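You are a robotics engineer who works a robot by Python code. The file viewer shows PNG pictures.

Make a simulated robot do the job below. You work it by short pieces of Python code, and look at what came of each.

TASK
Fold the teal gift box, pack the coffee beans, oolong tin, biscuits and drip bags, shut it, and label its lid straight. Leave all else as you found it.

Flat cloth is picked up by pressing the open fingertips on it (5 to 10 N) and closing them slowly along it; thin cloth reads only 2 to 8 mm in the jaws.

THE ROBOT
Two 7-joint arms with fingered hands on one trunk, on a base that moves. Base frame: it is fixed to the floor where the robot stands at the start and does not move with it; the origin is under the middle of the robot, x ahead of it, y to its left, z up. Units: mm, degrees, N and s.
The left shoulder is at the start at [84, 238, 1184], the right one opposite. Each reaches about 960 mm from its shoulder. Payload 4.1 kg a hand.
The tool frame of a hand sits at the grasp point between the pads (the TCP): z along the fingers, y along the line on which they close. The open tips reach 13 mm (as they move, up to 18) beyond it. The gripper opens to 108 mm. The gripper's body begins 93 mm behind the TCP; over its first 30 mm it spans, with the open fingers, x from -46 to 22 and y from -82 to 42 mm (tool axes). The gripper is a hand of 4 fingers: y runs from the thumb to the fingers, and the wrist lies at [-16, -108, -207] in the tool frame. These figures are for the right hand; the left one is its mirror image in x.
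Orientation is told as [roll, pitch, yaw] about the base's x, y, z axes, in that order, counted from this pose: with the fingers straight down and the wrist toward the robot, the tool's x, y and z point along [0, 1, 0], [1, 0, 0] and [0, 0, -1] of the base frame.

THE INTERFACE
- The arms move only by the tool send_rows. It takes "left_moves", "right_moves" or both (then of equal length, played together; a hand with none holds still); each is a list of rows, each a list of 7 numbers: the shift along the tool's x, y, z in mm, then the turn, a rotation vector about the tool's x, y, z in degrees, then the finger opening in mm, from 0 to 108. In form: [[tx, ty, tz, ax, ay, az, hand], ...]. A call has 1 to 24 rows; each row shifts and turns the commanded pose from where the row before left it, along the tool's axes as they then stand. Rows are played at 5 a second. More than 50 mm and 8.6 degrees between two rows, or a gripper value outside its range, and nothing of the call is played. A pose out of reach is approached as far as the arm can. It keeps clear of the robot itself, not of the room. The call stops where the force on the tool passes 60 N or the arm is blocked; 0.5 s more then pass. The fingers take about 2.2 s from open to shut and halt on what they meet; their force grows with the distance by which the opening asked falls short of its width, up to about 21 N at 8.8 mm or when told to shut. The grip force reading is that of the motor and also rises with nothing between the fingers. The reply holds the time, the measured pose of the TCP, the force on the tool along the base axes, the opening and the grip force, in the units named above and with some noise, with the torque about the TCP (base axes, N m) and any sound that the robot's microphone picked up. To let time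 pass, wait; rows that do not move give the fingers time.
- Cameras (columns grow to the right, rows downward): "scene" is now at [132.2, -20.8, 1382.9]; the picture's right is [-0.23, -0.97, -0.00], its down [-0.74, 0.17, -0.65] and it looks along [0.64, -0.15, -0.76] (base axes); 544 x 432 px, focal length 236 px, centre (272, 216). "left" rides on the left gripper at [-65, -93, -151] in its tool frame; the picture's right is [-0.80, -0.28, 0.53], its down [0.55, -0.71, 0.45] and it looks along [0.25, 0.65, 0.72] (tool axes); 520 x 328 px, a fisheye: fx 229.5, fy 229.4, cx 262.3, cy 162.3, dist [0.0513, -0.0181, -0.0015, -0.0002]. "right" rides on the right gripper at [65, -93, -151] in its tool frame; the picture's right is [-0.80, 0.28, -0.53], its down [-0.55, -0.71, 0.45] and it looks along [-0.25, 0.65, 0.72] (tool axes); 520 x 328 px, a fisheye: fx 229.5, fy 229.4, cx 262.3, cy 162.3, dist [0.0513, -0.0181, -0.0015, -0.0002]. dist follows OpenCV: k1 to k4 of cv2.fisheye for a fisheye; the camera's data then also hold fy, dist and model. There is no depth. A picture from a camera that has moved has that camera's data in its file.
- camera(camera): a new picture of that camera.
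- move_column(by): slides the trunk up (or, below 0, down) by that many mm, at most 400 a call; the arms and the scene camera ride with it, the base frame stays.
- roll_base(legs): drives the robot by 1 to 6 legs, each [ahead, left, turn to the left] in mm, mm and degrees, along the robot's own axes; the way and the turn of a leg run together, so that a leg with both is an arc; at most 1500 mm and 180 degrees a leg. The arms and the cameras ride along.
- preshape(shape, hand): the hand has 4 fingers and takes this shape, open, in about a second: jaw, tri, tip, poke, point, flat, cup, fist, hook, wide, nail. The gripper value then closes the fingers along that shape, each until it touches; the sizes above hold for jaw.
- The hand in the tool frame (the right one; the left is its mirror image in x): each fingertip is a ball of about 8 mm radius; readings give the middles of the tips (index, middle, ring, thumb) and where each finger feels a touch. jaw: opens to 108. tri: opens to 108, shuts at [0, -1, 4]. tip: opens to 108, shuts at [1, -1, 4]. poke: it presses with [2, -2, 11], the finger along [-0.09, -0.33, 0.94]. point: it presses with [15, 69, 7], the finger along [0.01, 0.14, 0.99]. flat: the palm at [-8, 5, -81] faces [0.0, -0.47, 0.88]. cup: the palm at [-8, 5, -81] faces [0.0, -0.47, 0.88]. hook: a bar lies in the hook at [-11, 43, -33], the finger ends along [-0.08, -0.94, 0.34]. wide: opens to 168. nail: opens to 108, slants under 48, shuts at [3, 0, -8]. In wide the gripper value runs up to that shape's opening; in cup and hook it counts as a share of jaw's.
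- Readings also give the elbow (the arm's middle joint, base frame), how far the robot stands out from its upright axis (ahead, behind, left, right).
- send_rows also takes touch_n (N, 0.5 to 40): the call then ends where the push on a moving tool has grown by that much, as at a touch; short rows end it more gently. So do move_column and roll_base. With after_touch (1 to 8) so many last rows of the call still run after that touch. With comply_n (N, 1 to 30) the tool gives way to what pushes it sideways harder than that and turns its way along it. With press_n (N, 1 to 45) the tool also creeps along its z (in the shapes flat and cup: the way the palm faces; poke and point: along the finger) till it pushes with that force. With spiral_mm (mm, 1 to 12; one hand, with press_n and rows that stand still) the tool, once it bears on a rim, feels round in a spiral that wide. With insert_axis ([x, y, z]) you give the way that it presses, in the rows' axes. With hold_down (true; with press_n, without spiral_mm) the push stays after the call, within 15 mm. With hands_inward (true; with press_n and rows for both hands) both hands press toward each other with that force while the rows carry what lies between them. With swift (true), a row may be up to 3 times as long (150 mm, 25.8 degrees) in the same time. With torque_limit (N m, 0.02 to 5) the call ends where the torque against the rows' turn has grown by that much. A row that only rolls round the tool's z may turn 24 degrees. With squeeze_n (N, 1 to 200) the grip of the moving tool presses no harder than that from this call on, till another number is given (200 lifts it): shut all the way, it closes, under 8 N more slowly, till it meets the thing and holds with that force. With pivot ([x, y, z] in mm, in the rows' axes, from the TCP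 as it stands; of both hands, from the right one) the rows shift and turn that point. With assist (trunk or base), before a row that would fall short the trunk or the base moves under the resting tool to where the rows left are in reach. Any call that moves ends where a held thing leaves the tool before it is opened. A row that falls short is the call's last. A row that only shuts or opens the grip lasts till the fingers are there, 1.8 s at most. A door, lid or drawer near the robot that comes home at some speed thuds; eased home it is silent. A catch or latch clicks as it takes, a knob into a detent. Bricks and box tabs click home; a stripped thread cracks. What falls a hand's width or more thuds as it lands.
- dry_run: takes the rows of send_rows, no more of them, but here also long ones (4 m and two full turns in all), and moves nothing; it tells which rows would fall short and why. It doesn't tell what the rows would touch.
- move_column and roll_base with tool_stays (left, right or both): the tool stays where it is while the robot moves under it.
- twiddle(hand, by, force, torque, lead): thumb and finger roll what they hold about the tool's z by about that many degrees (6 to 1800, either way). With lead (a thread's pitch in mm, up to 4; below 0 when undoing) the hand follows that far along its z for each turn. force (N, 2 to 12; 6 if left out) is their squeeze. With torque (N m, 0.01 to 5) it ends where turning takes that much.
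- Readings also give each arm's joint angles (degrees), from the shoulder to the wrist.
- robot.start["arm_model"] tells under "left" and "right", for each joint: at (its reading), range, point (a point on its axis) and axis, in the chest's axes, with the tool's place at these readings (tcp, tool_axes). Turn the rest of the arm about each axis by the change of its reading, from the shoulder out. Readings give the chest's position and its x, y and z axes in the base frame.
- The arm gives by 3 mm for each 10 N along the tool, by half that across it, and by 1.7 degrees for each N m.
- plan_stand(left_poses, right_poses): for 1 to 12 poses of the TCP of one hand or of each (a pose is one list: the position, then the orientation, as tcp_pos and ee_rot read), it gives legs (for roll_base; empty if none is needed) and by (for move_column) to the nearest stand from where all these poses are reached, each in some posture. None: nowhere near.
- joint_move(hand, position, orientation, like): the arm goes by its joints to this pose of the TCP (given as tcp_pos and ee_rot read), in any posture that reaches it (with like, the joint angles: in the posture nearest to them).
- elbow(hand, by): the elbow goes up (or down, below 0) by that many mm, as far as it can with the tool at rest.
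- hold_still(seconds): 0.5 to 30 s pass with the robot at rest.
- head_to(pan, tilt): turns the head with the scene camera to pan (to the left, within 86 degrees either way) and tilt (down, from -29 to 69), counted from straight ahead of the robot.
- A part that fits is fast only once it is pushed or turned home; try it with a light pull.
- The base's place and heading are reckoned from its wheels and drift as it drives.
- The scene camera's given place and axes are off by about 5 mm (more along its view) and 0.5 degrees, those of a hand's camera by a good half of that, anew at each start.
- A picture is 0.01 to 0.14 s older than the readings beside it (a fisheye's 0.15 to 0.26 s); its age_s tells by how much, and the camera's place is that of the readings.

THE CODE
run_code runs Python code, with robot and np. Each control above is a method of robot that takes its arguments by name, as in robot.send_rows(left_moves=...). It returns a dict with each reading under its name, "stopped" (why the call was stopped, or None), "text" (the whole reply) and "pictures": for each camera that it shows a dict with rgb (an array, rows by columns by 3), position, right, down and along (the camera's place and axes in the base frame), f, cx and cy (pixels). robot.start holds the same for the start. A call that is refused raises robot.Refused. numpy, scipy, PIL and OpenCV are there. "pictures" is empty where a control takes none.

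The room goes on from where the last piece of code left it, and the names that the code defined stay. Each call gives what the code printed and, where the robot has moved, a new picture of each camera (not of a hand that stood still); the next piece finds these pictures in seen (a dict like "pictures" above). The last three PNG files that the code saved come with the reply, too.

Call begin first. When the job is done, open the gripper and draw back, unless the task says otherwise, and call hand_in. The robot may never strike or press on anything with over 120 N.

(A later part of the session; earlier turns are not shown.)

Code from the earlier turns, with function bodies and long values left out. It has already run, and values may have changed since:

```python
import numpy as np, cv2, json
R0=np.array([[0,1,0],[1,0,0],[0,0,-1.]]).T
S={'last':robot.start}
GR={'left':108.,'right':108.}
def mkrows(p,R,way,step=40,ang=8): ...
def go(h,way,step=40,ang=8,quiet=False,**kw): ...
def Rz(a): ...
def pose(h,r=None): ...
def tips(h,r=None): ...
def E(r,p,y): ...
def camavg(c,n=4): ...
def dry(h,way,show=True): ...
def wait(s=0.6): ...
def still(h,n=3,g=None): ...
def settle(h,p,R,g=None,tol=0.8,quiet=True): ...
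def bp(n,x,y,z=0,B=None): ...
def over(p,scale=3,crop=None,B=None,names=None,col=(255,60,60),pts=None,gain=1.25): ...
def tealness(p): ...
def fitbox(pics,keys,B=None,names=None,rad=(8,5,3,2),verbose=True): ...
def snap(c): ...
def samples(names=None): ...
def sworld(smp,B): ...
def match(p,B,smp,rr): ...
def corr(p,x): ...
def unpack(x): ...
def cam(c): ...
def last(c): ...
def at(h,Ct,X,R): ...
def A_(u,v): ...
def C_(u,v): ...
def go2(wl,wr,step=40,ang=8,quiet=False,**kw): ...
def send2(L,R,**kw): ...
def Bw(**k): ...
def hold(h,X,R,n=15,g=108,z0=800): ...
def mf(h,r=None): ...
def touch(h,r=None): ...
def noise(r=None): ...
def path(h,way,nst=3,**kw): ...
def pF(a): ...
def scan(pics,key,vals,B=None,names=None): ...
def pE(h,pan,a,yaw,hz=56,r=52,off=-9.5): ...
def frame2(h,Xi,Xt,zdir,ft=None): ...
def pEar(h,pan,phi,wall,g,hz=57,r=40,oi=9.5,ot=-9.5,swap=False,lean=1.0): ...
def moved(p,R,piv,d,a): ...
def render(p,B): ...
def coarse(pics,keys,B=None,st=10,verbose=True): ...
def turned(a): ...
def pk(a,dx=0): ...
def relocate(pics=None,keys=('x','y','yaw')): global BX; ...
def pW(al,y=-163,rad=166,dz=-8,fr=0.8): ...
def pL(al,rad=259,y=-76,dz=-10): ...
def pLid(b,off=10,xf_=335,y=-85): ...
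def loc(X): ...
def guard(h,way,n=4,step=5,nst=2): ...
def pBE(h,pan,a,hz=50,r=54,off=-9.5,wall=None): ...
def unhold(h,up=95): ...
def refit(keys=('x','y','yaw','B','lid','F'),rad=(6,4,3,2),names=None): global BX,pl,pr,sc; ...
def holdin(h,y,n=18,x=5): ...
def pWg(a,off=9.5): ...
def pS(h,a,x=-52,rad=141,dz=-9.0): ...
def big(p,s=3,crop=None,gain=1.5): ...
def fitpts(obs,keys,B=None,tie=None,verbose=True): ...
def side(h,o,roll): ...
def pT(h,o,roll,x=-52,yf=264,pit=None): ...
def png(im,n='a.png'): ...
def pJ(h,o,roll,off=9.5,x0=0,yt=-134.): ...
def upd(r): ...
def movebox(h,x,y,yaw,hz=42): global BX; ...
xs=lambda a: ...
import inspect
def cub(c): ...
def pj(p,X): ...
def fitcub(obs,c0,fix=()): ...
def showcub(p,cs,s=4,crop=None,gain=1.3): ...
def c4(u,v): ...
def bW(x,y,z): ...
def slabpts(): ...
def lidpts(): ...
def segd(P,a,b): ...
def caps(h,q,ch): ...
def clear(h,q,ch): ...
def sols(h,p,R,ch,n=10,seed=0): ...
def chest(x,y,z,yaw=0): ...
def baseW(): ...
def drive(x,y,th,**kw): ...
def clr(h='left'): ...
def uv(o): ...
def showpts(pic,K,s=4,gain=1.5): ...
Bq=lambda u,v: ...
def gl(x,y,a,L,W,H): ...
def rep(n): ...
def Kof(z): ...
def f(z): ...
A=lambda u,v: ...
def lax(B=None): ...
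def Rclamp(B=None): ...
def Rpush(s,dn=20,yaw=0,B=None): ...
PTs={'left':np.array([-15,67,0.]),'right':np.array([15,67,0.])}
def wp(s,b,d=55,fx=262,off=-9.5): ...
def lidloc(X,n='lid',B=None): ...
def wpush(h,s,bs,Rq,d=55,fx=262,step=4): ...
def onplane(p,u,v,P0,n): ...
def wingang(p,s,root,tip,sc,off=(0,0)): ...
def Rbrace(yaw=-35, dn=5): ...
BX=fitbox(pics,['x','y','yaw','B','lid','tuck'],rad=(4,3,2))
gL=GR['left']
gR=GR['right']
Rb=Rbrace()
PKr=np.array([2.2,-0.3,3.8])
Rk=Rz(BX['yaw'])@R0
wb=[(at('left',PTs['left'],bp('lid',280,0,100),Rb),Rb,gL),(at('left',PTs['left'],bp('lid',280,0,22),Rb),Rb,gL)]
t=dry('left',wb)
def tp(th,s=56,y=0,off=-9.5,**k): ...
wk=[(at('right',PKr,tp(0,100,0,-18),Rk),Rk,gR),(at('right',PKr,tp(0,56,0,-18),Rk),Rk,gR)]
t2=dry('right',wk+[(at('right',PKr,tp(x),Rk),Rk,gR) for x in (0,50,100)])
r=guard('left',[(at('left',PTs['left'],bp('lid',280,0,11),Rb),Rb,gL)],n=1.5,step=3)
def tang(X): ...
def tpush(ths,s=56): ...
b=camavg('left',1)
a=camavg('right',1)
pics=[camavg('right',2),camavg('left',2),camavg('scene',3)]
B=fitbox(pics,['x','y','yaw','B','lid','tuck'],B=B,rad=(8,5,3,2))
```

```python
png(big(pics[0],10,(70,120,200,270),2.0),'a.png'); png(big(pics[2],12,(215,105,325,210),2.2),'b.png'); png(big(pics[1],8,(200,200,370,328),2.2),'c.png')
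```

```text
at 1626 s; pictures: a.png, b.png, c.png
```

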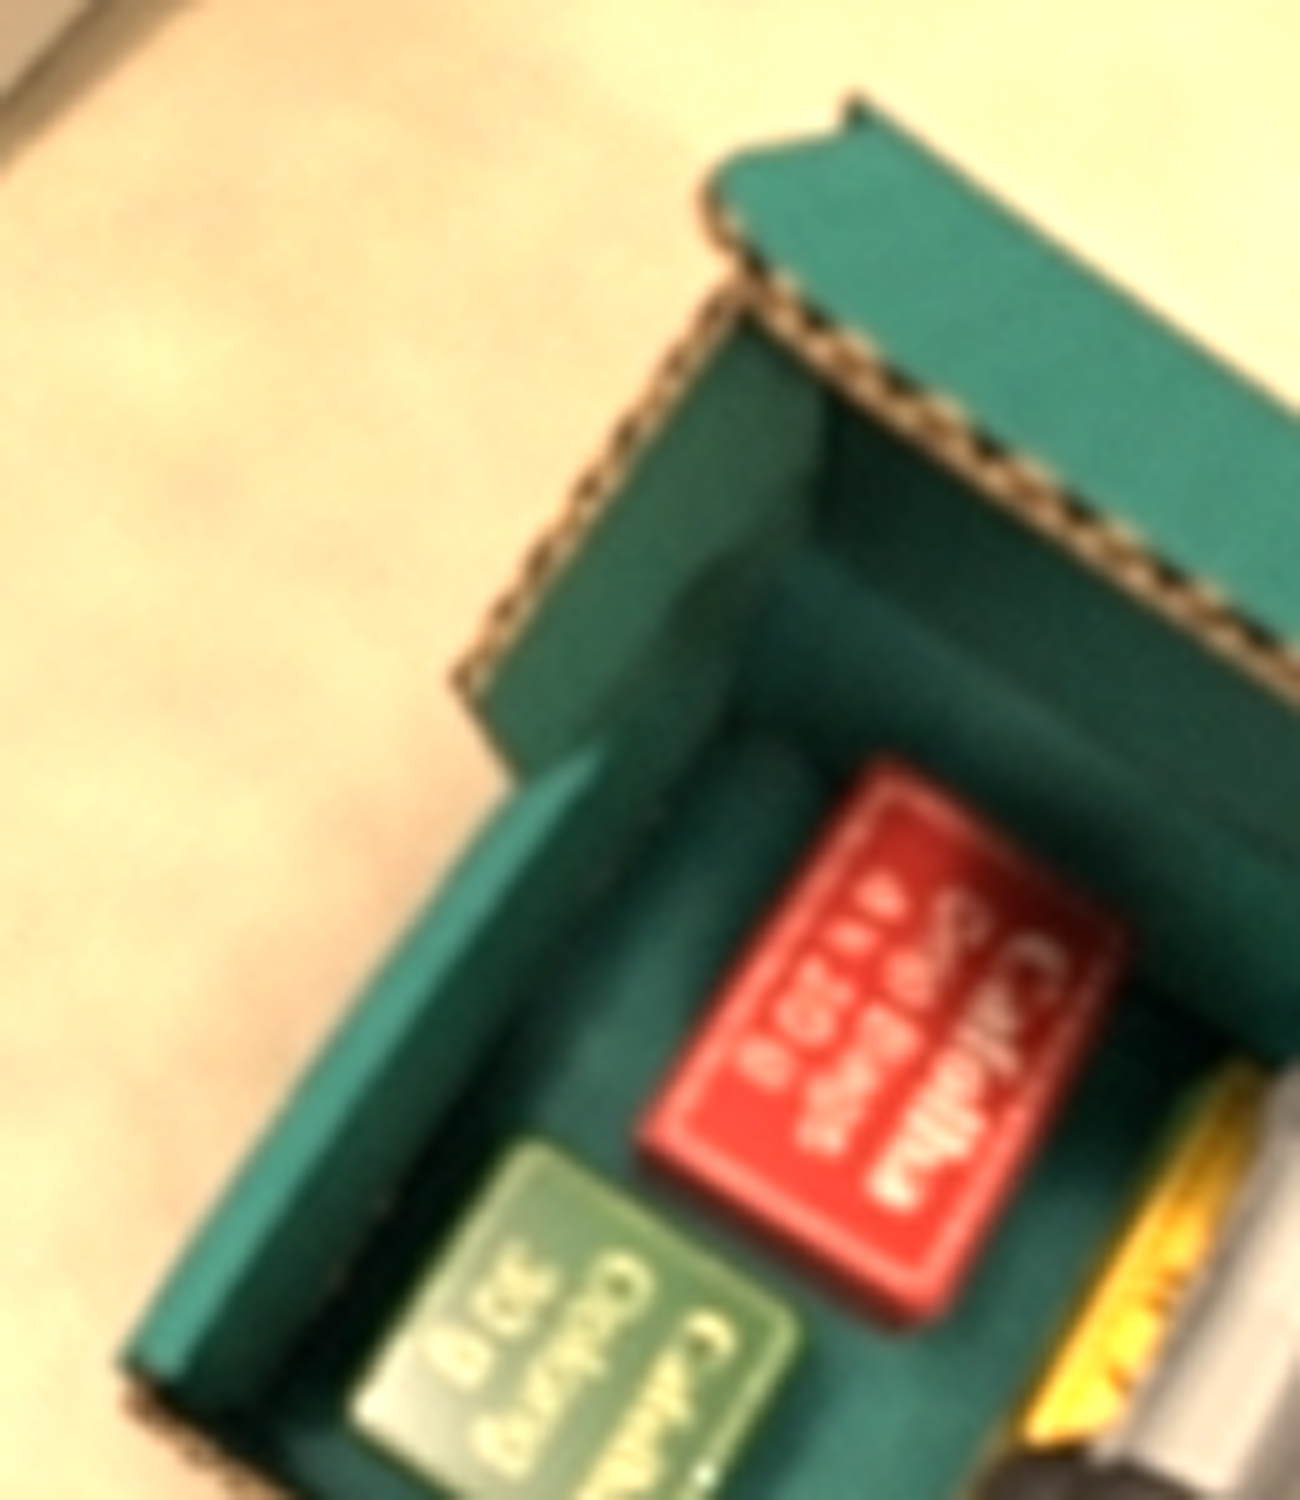

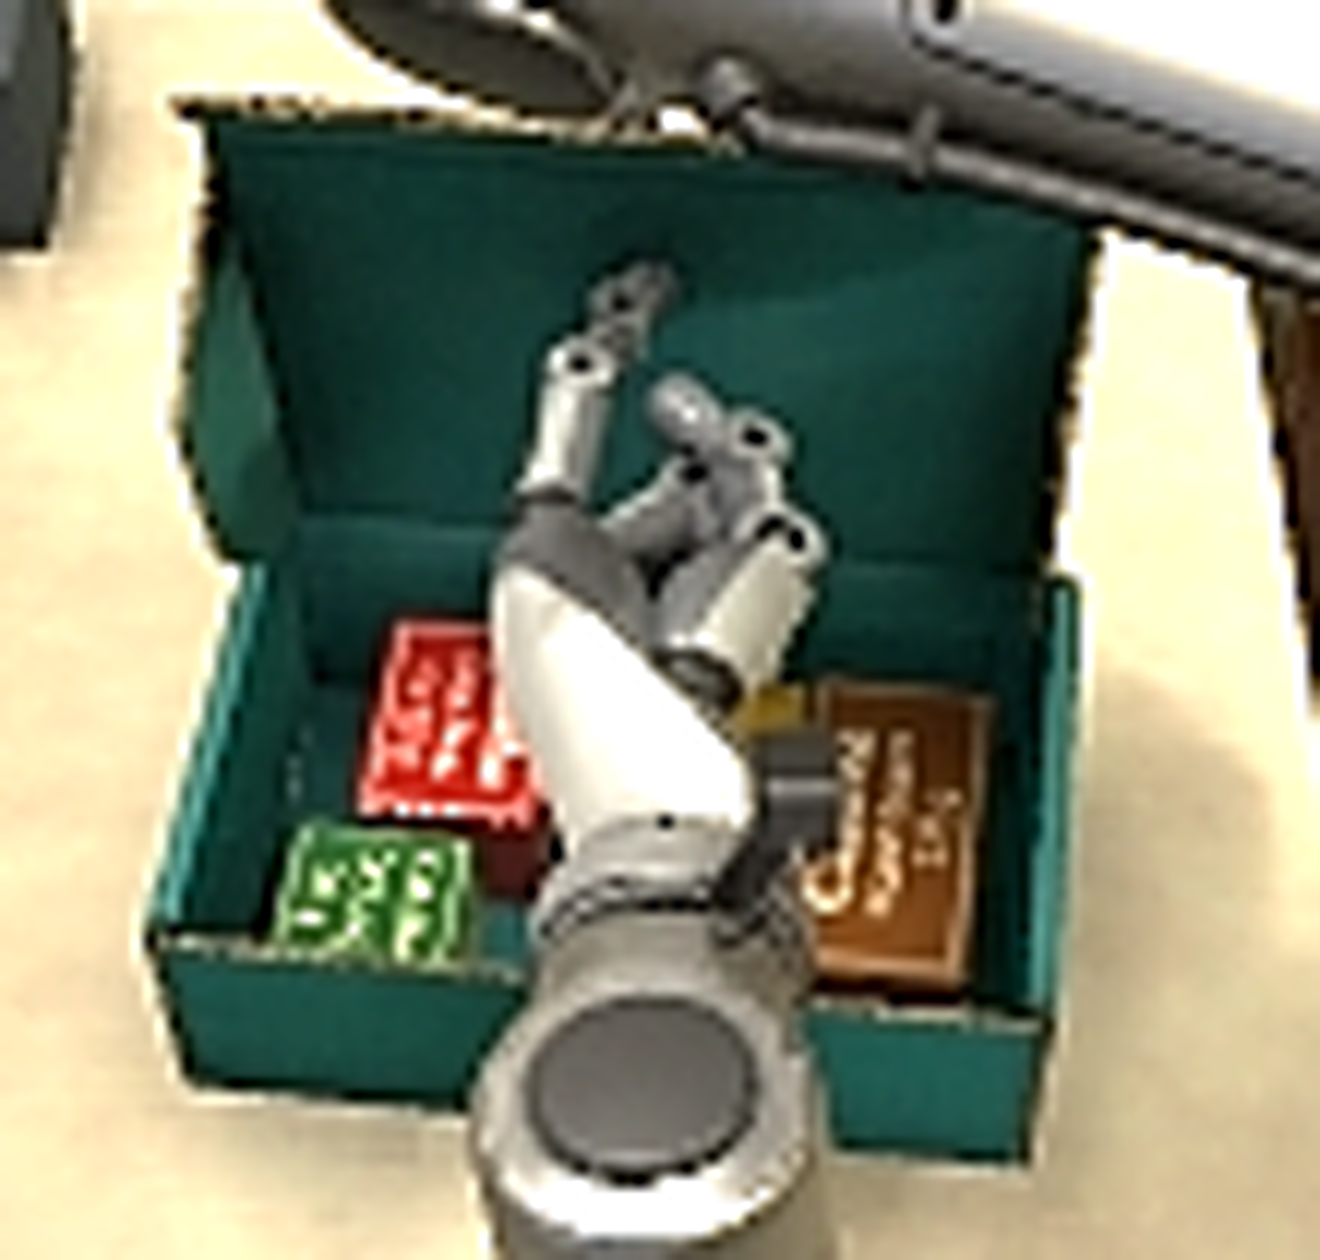

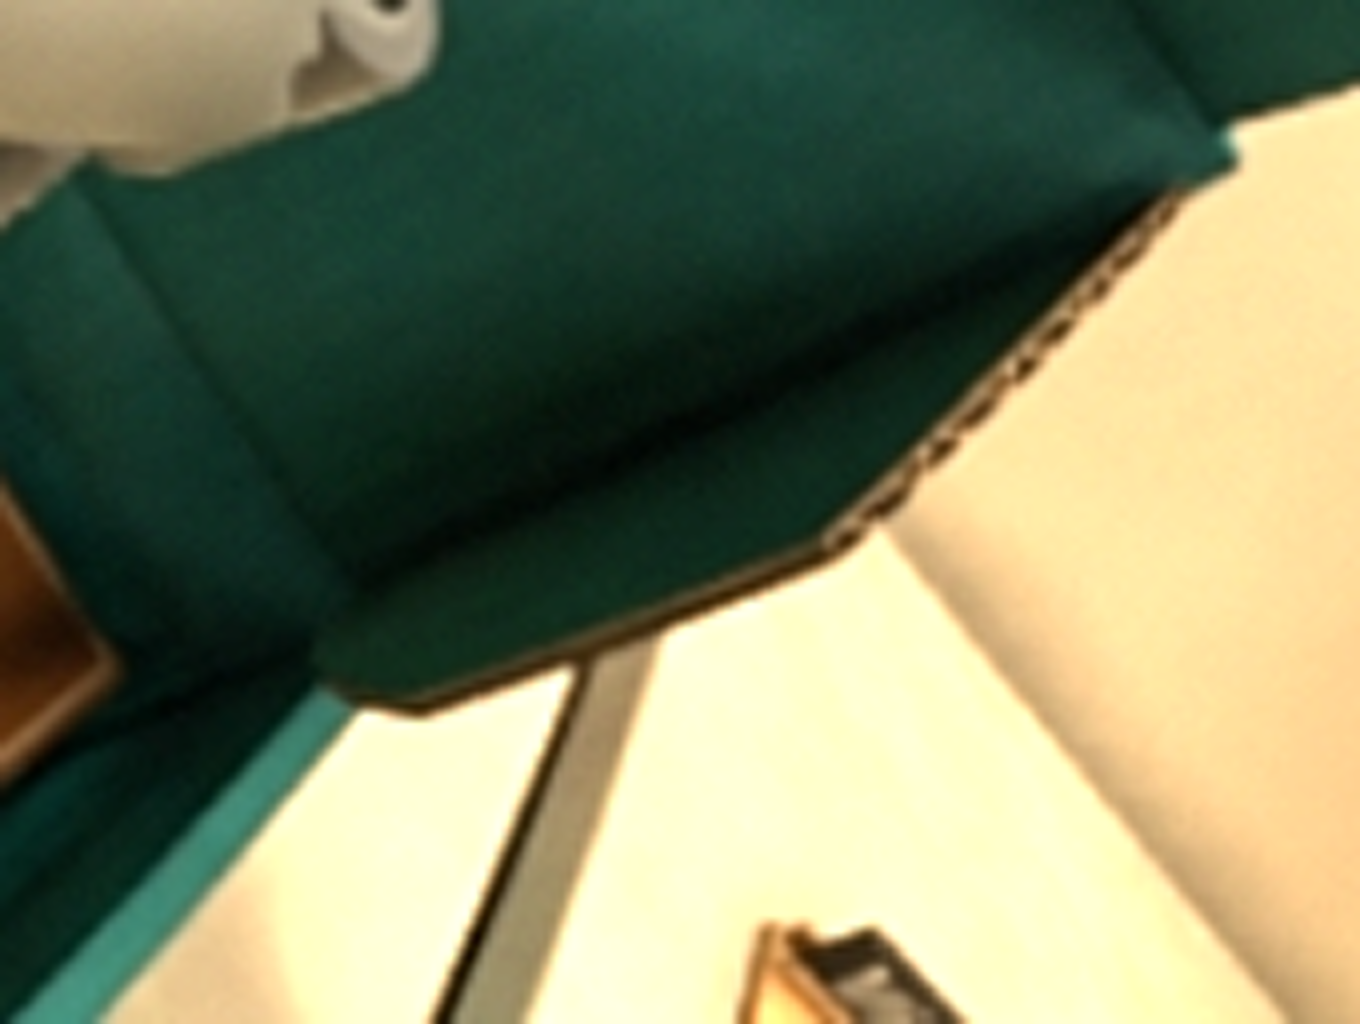

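```python
B2=dict(B); B2.update(pitch=0.0,roll=0.0)
B2=fitbox(pics,['x','y','z','yaw','pitch','roll','B','lid','tuck','wL','wR','F'],B=B2,rad=(5,4,3,2))
png(over(pics[0],4,(60,100,380,328),B=B2),'a.png'); png(over(pics[1],3,B=B2),'b.png'); png(over(pics[2],8,(200,95,340,220),B=B2),'c.png')
print(lidloc(tips('left')[0],B=B2),lidloc(tips('right')[0],'tuck',B2),[np.round(bp('base',x,y,-1.5,B2)[2],1) for x in(-81,81) for y in (-124,124)])
```

```text
{'x': 401.0, 'y': -523.0, 'z': 781.8, 'yaw': -8.7, 'pitch': 0.3, 'roll': -1.1, 'B': 82.8, 'lid': 19.3, 'tuck': 34.5, 'wL': 87.4, 'wR': 91.4, 'F': 90.8} n 657 med 0.5
[285.   -1.2  13. ] [366.5  -3.8  -8.1] [np.float64(783.1), np.float64(778.4), np.float64(782.1), np.float64(777.5)]
at 1626 s; pictures: a.png, b.png, c.png
```

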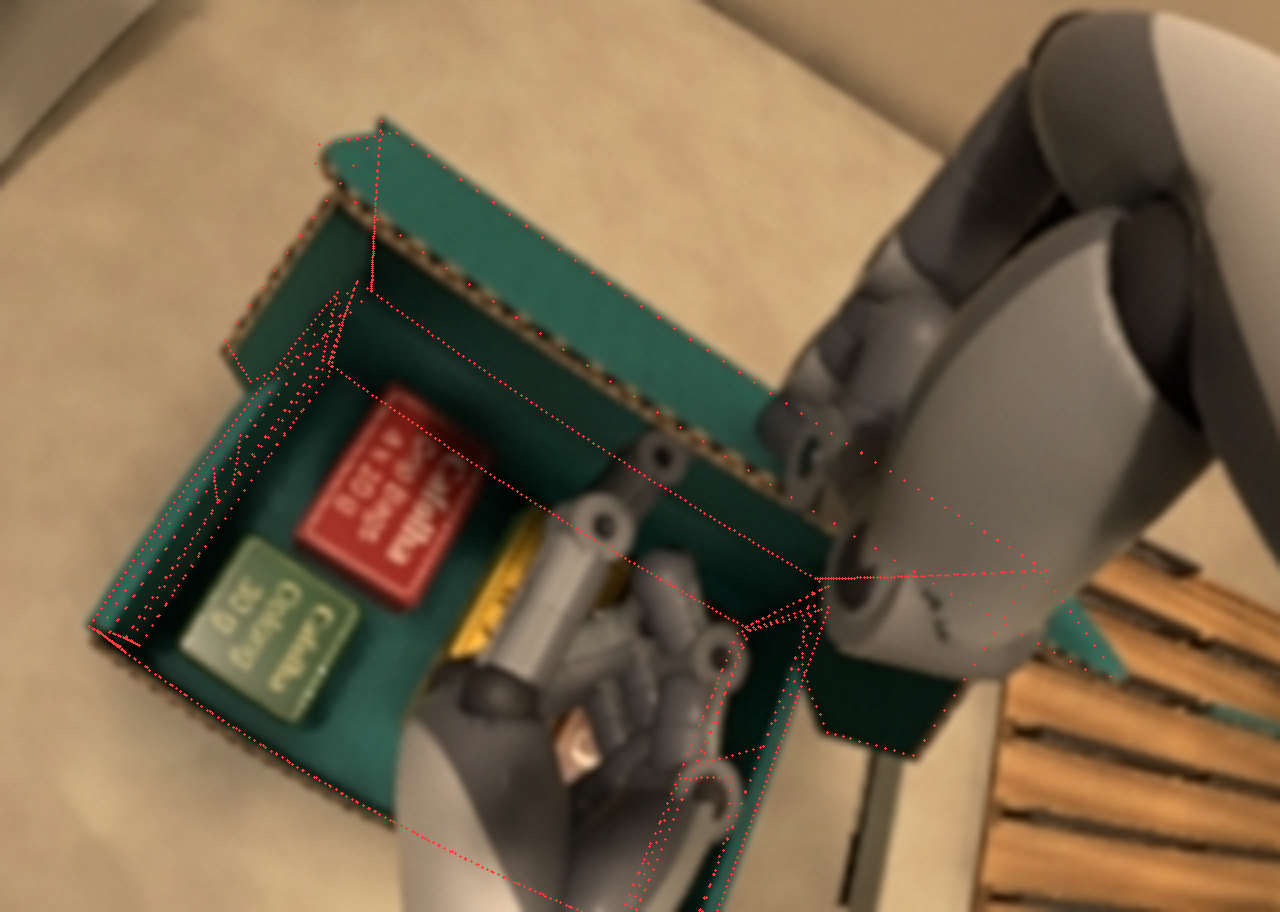

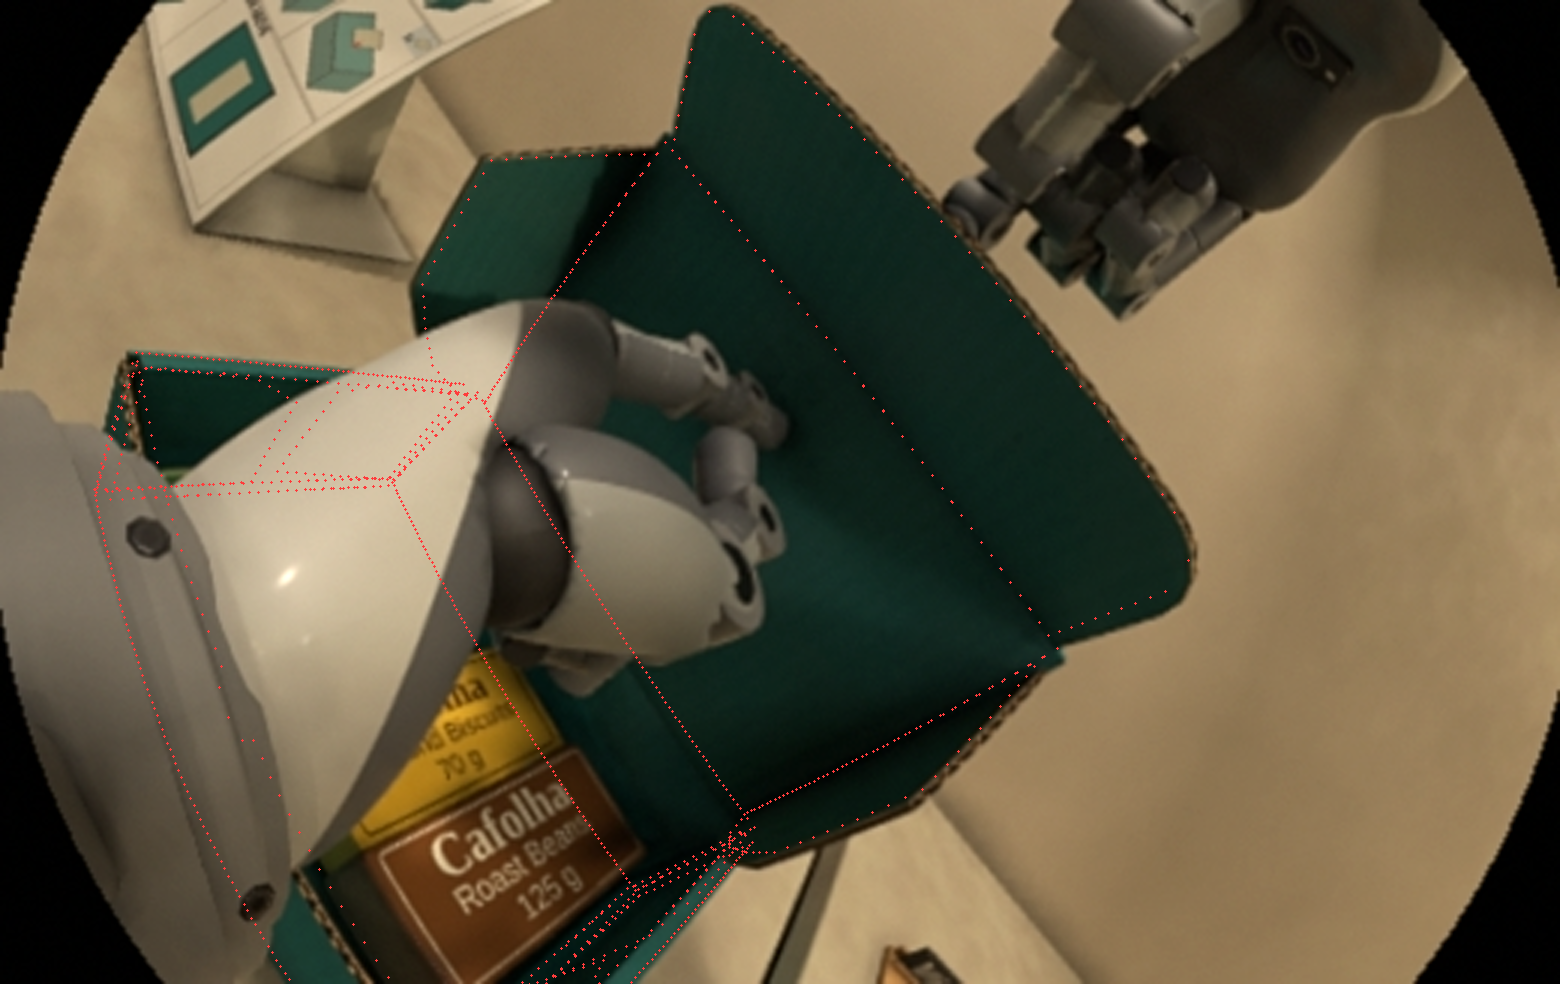

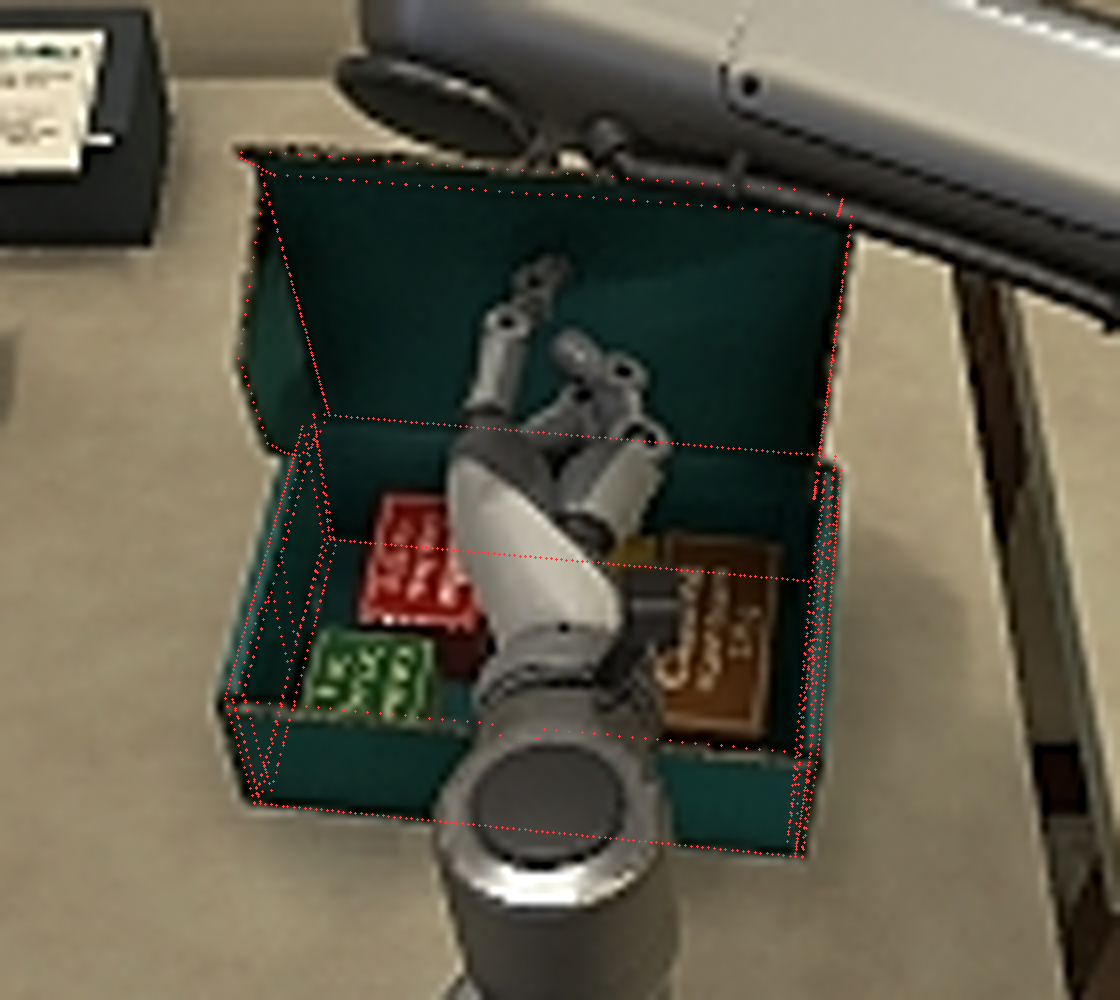

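```python
B3=dict(B2); B3.update(pitch=0.0,roll=0.0,z=781.5)
BX=fitbox(pics,['x','y','yaw','B','lid','tuck','wL','wR','F'],B=B3,rad=(3,2))
print(lidloc(tips('left')[0]),tang(tips('right')[0]))
def both(ths,dl=3,s=56):
    global BX
    for b in ths:
        b0=tang(tips('right')[0])[0]; n=4
        wr=[(at('right',PKr,tp(x,s),Rk),Rk,gR,1) for x in np.linspace(b0,b,n+1)[1:]]
        p,R=pose('left'); ex,ey,ez=lax(); wl=[(p-ex*dl*(i+1)/n,R,gL,1) for i in range(n)]
        L=mkrows(p,R,wl)+still('left',4); Rr=mkrows(*pose('right'),wr)+still('right',4)
        r=send2(L,Rr)
        print(b,tang(tips('right')[0]),lidloc(tips('left')[0]),mf('right'),mf('left'),r['stopped'])
both((48,60))
pics=[camavg('right',1),camavg('left',1),camavg('scene',2)]
BX=fitbox(pics,['x','y','yaw','B','lid','tuck','wL','wR'],B=Bw(tuck=58),rad=(8,5,3,2))
png(over(pics[0],4,(60,100,380,328)),'a.png'); png(over(pics[1],2),'b.png')
```

```text
{'x': 401.6, 'y': -522.9, 'yaw': -8.3, 'B': 82.4, 'lid': 19.6, 'tuck': 33.7, 'wL': 86.0, 'wR': 93.6, 'F': 91.1} n 643 med 0.5
[284.9   1.9  12.9] (35.3, 54.9)
48 (47.8, 53.8) [285.    3.4  12. ] [3.1 1.6 4.9] [-5.6  0.7 -0.2] None
60 (58.0, 54.2) [279.5   2.   13.7] [2.5 1.2 5.4] [-4.2  0.5  1. ] None
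{'x': 408.2, 'y': -523.5, 'yaw': -8.9, 'B': 86.0, 'lid': 17.5, 'tuck': 56.3, 'wL': 85.8, 'wR': 94.1} n 605 med 0.74
at 1629 s; pictures: scene, right, left, a.png, b.png
```

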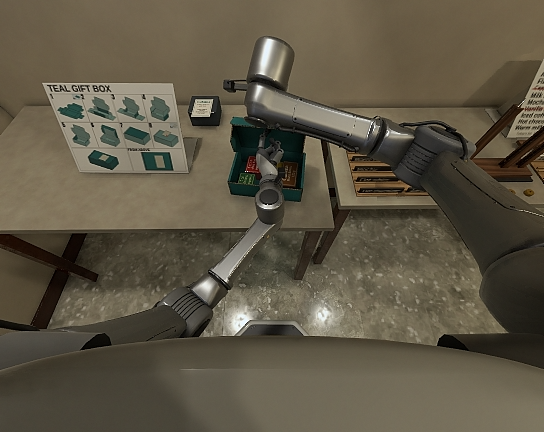

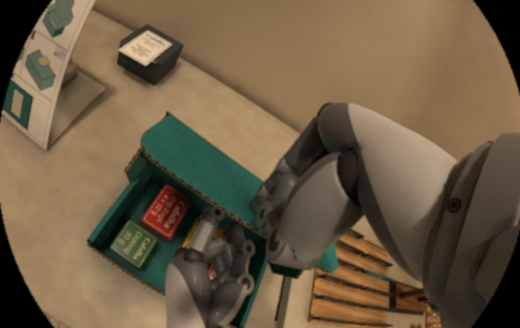

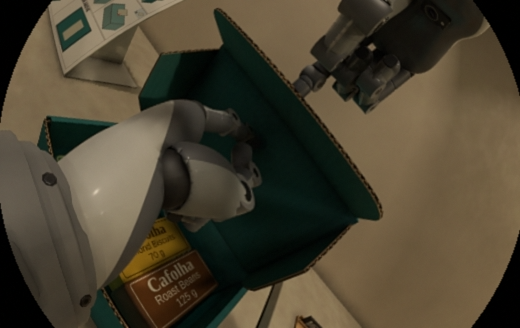

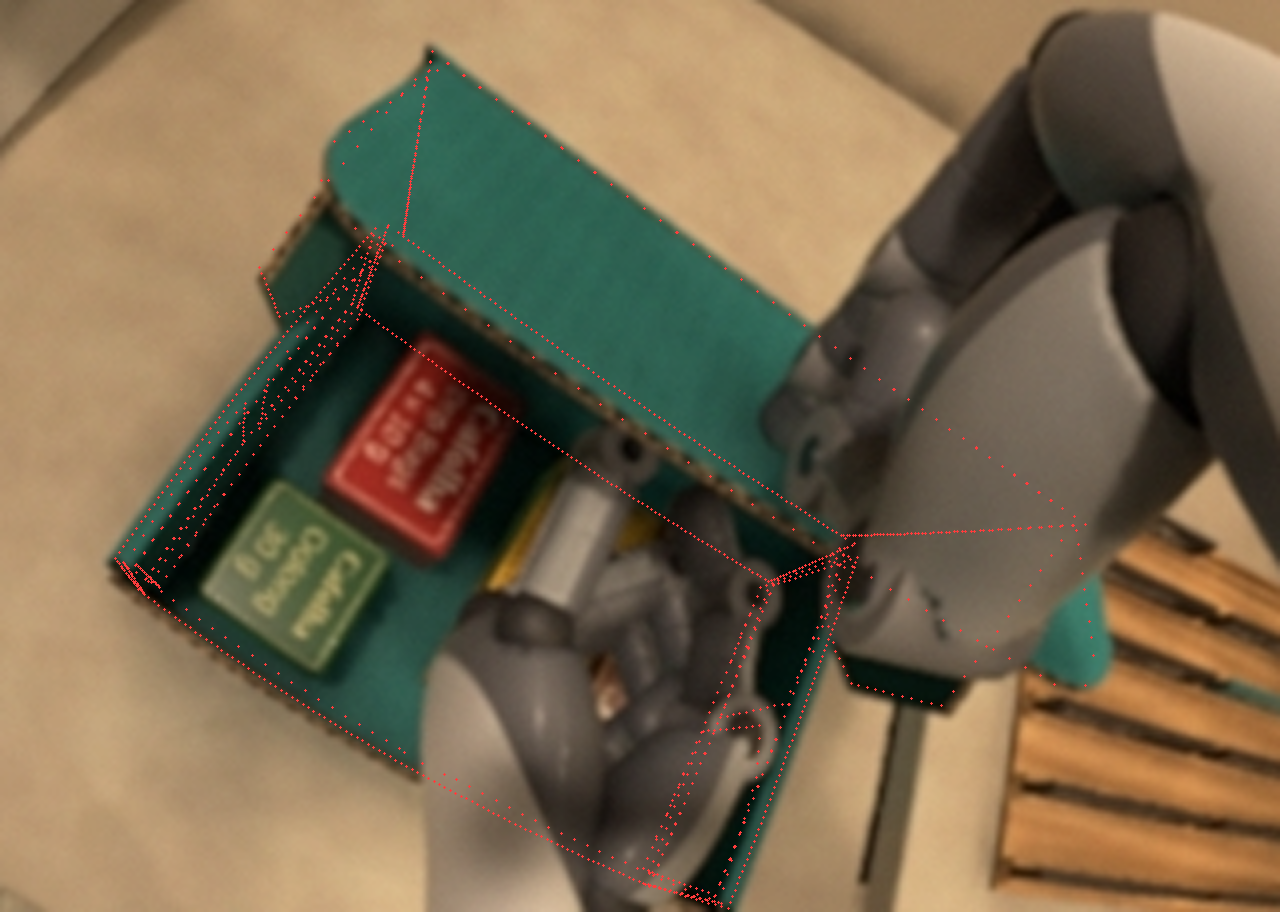

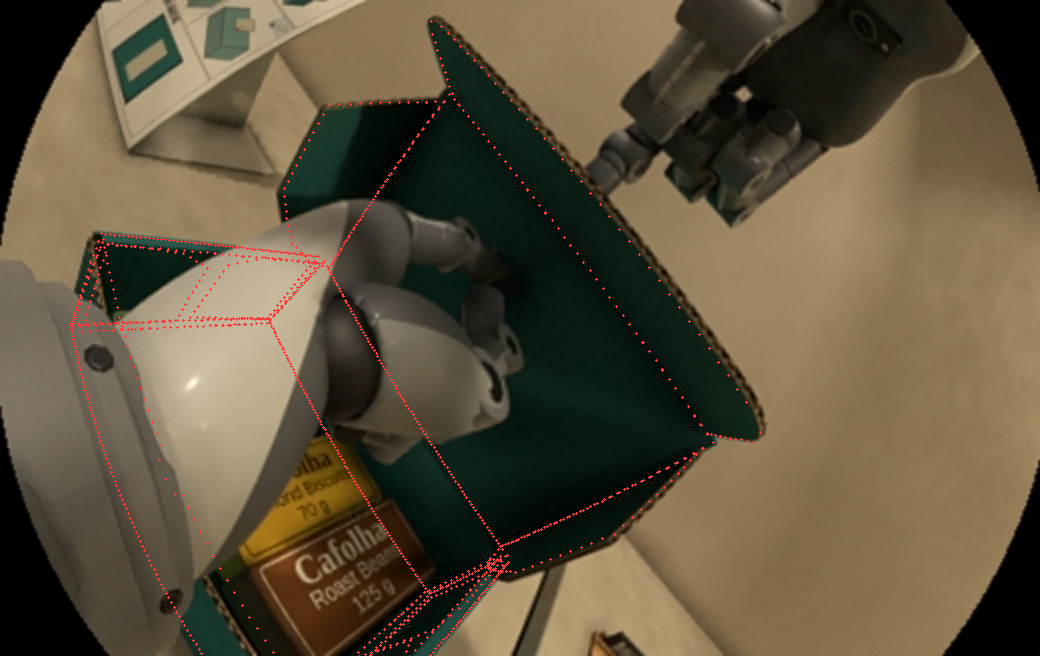

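```python
both((70,82),dl=7)
pics=[camavg('right',1),camavg('left',1),camavg('scene',2)]
BX=fitbox(pics,['x','y','yaw','B','lid','tuck'],B=Bw(tuck=80),rad=(8,5,3,2))
both((93,),dl=6)
pics=[camavg('right',2),camavg('left',2),camavg('scene',2)]
BX=fitbox(pics,['x','y','yaw','B','lid','tuck','wL','wR'],B=Bw(tuck=92),rad=(8,5,3,2))
png(over(pics[0],4,(60,60,380,328)),'a.png'); png(over(pics[1],2),'b.png'); print(touch('left'),lidloc(tips('left')[0]))
```

```text
70 (69.5, 53.9) [277.9   0.1  11.5] [ 2.8 -0.1  5.2] [-5.3  0.5  0.7] None
82 (83.8, 55.6) [277.5   1.8  11.1] [0.5 0.2 4.4] [-2.4  0.5  0. ] None
{'x': 409.1, 'y': -524.7, 'yaw': -9.2, 'B': 91.9, 'lid': 8.1, 'tuck': 88.2} n 582 med 0.63
93 (93.9, 53.3) [275.2   1.8  11.2] [-0.8  0.7  3.7] [-0.   0.2 -0.1] None
{'x': 409.2, 'y': -523.9, 'yaw': -9.4, 'B': 96.4, 'lid': 1.0, 'tuck': 96.7, 'wL': 89.6, 'wR': 96.1} n 583 med 0.71
None [274.3   1.2  10.7]
at 1635 s; pictures: scene, right, left, a.png, b.png
```

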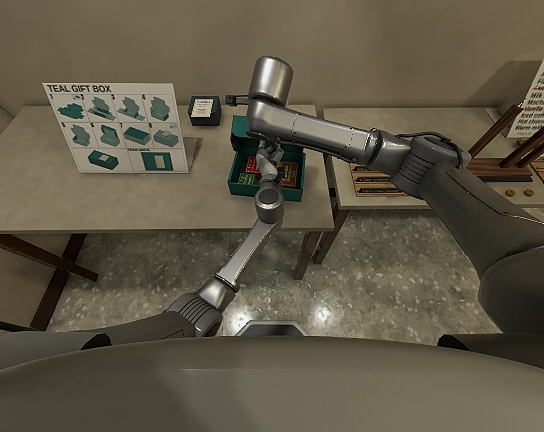

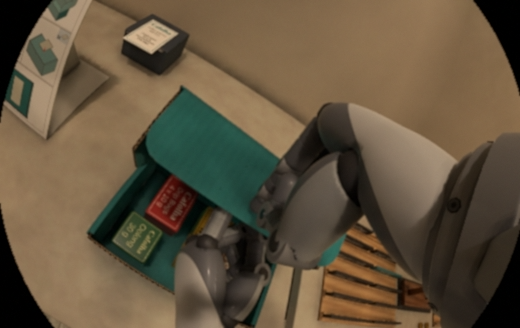

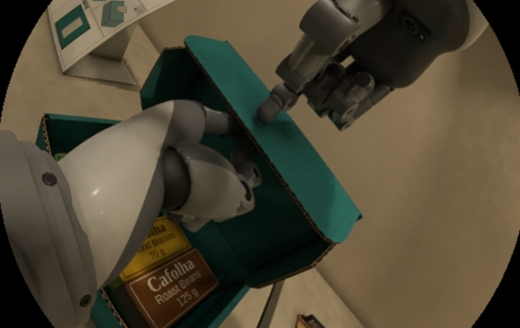

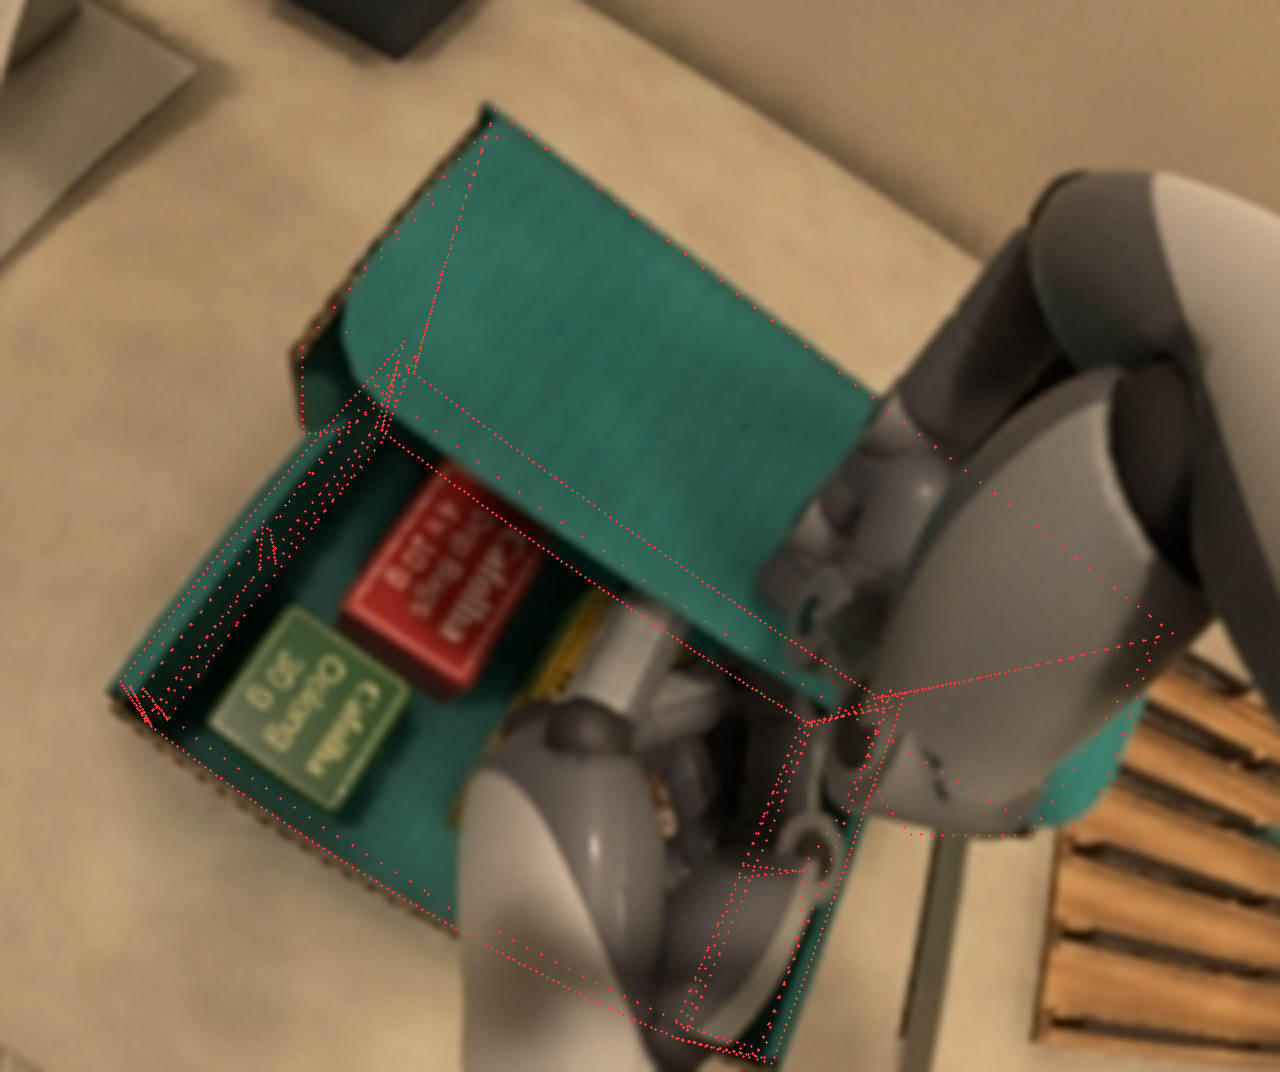

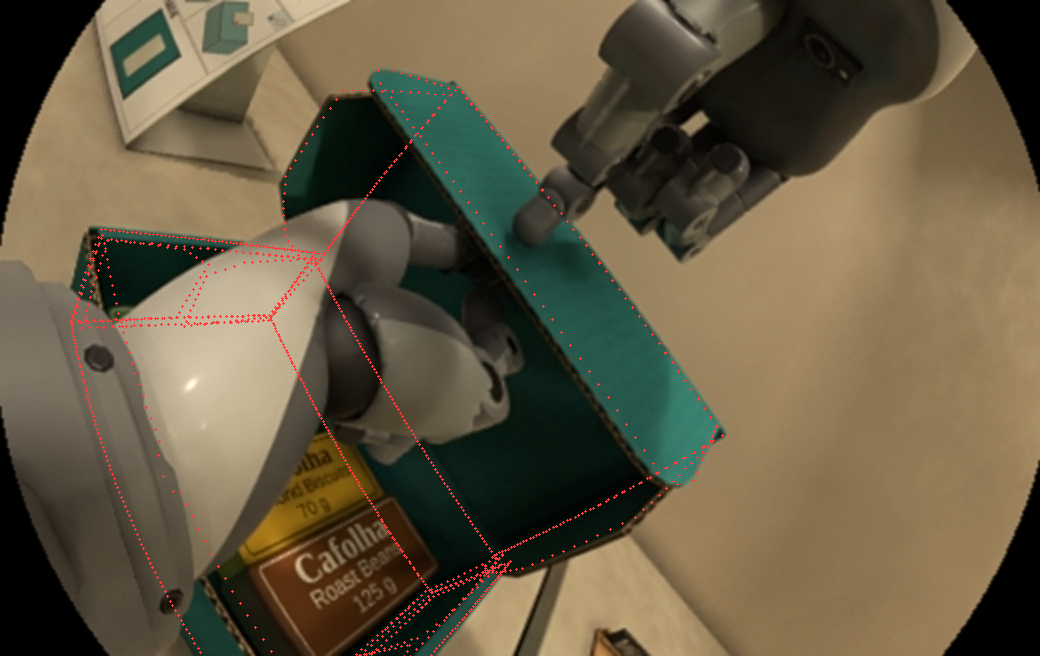

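```python
p,R=pose('left')
r=path('left',[(p-R[:,2]*70,R,gL)],step=8,touch_n=3); print(r['stopped'],S['last']['left_joint angles'])
go('left',[((250,-380,1000),R,gL)],step=20,quiet=True)
p,R=pose('right')
r=path('right',[(p+[5,0,25],R,gR),(p+[15,0,55],R,gR),(p+[15,0,90],R,gR)],step=5); print(mf('right'))
way=[((330,-700,1100),E(0,0,25),gR),((300,-770,1010),E(0,0,55),gR)]
t=dry('right',way)
if 'every row' in t: go('right',way,step=25,ang=7,quiet=True)
way=[((260,-320,1020),E(-40,-10,-10),gL),((320,-280,1020),E(0,0,-55),gL)]
t=dry('left',way)
if 'every row' in t: go('left',way,step=25,ang=7,quiet=True)
wait(0.6); print(S['last']['left_joint angles'],S['last']['right_joint angles'])
pics=[camavg('right',2),camavg('left',2),camavg('scene',2)]
B=coarse(pics,['x','y','yaw','lid','tuck'],B=Bw(B=87,lid=3,tuck=55))
BX=fitbox(pics,['x','y','yaw','B','lid','tuck','wL','wR','F'],B=B,rad=(5,3,2))
png(over(pics[0],3),'a.png'); png(over(pics[1],3),'b.png'); png(over(pics[2],8,(200,85,340,220),gain=1.8),'c.png')
```

```text
None [5.6, 1.1, -33.2, 89.1, -74.2, -33.1, 165.4]
[-0.1 -0.2 -0.1]
every row is in reach
right fingertips at the last pose, as now bent (base frame): [[529.0, -638.0, 1007.0], [539.0, -645.0, 1060.0], [555.0, -654.0, 1070.0], [525.0, -640.0, 1055.0]]
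every row is in reach
left fingertips at the last pose, as now bent (base frame): [[442.0, -219.0, 1020.0], [397.0, -154.0, 1081.0], [404.0, -139.0, 1087.0], [417.0, -196.0, 1049.0]]
[98.9, 73.5, -131.7, 103.8, -24.5, 13.0, 114.5] [39.5, 64.7, -41.6, 119.8, 74.4, -58.8, -0.8]
coarse {'x': 407.3, 'y': -522.5, 'yaw': -8.8, 'lid': 5.8, 'tuck': 58.7}
{'x': 407.1, 'y': -522.2, 'yaw': -8.6, 'B': 89.4, 'lid': 0.7, 'tuck': 63.3, 'wL': 89.5, 'wR': 95.0, 'F': 88.2} n 955 med 0.5
at 1656 s; pictures: scene, right, left, a.png, b.png, c.png
```

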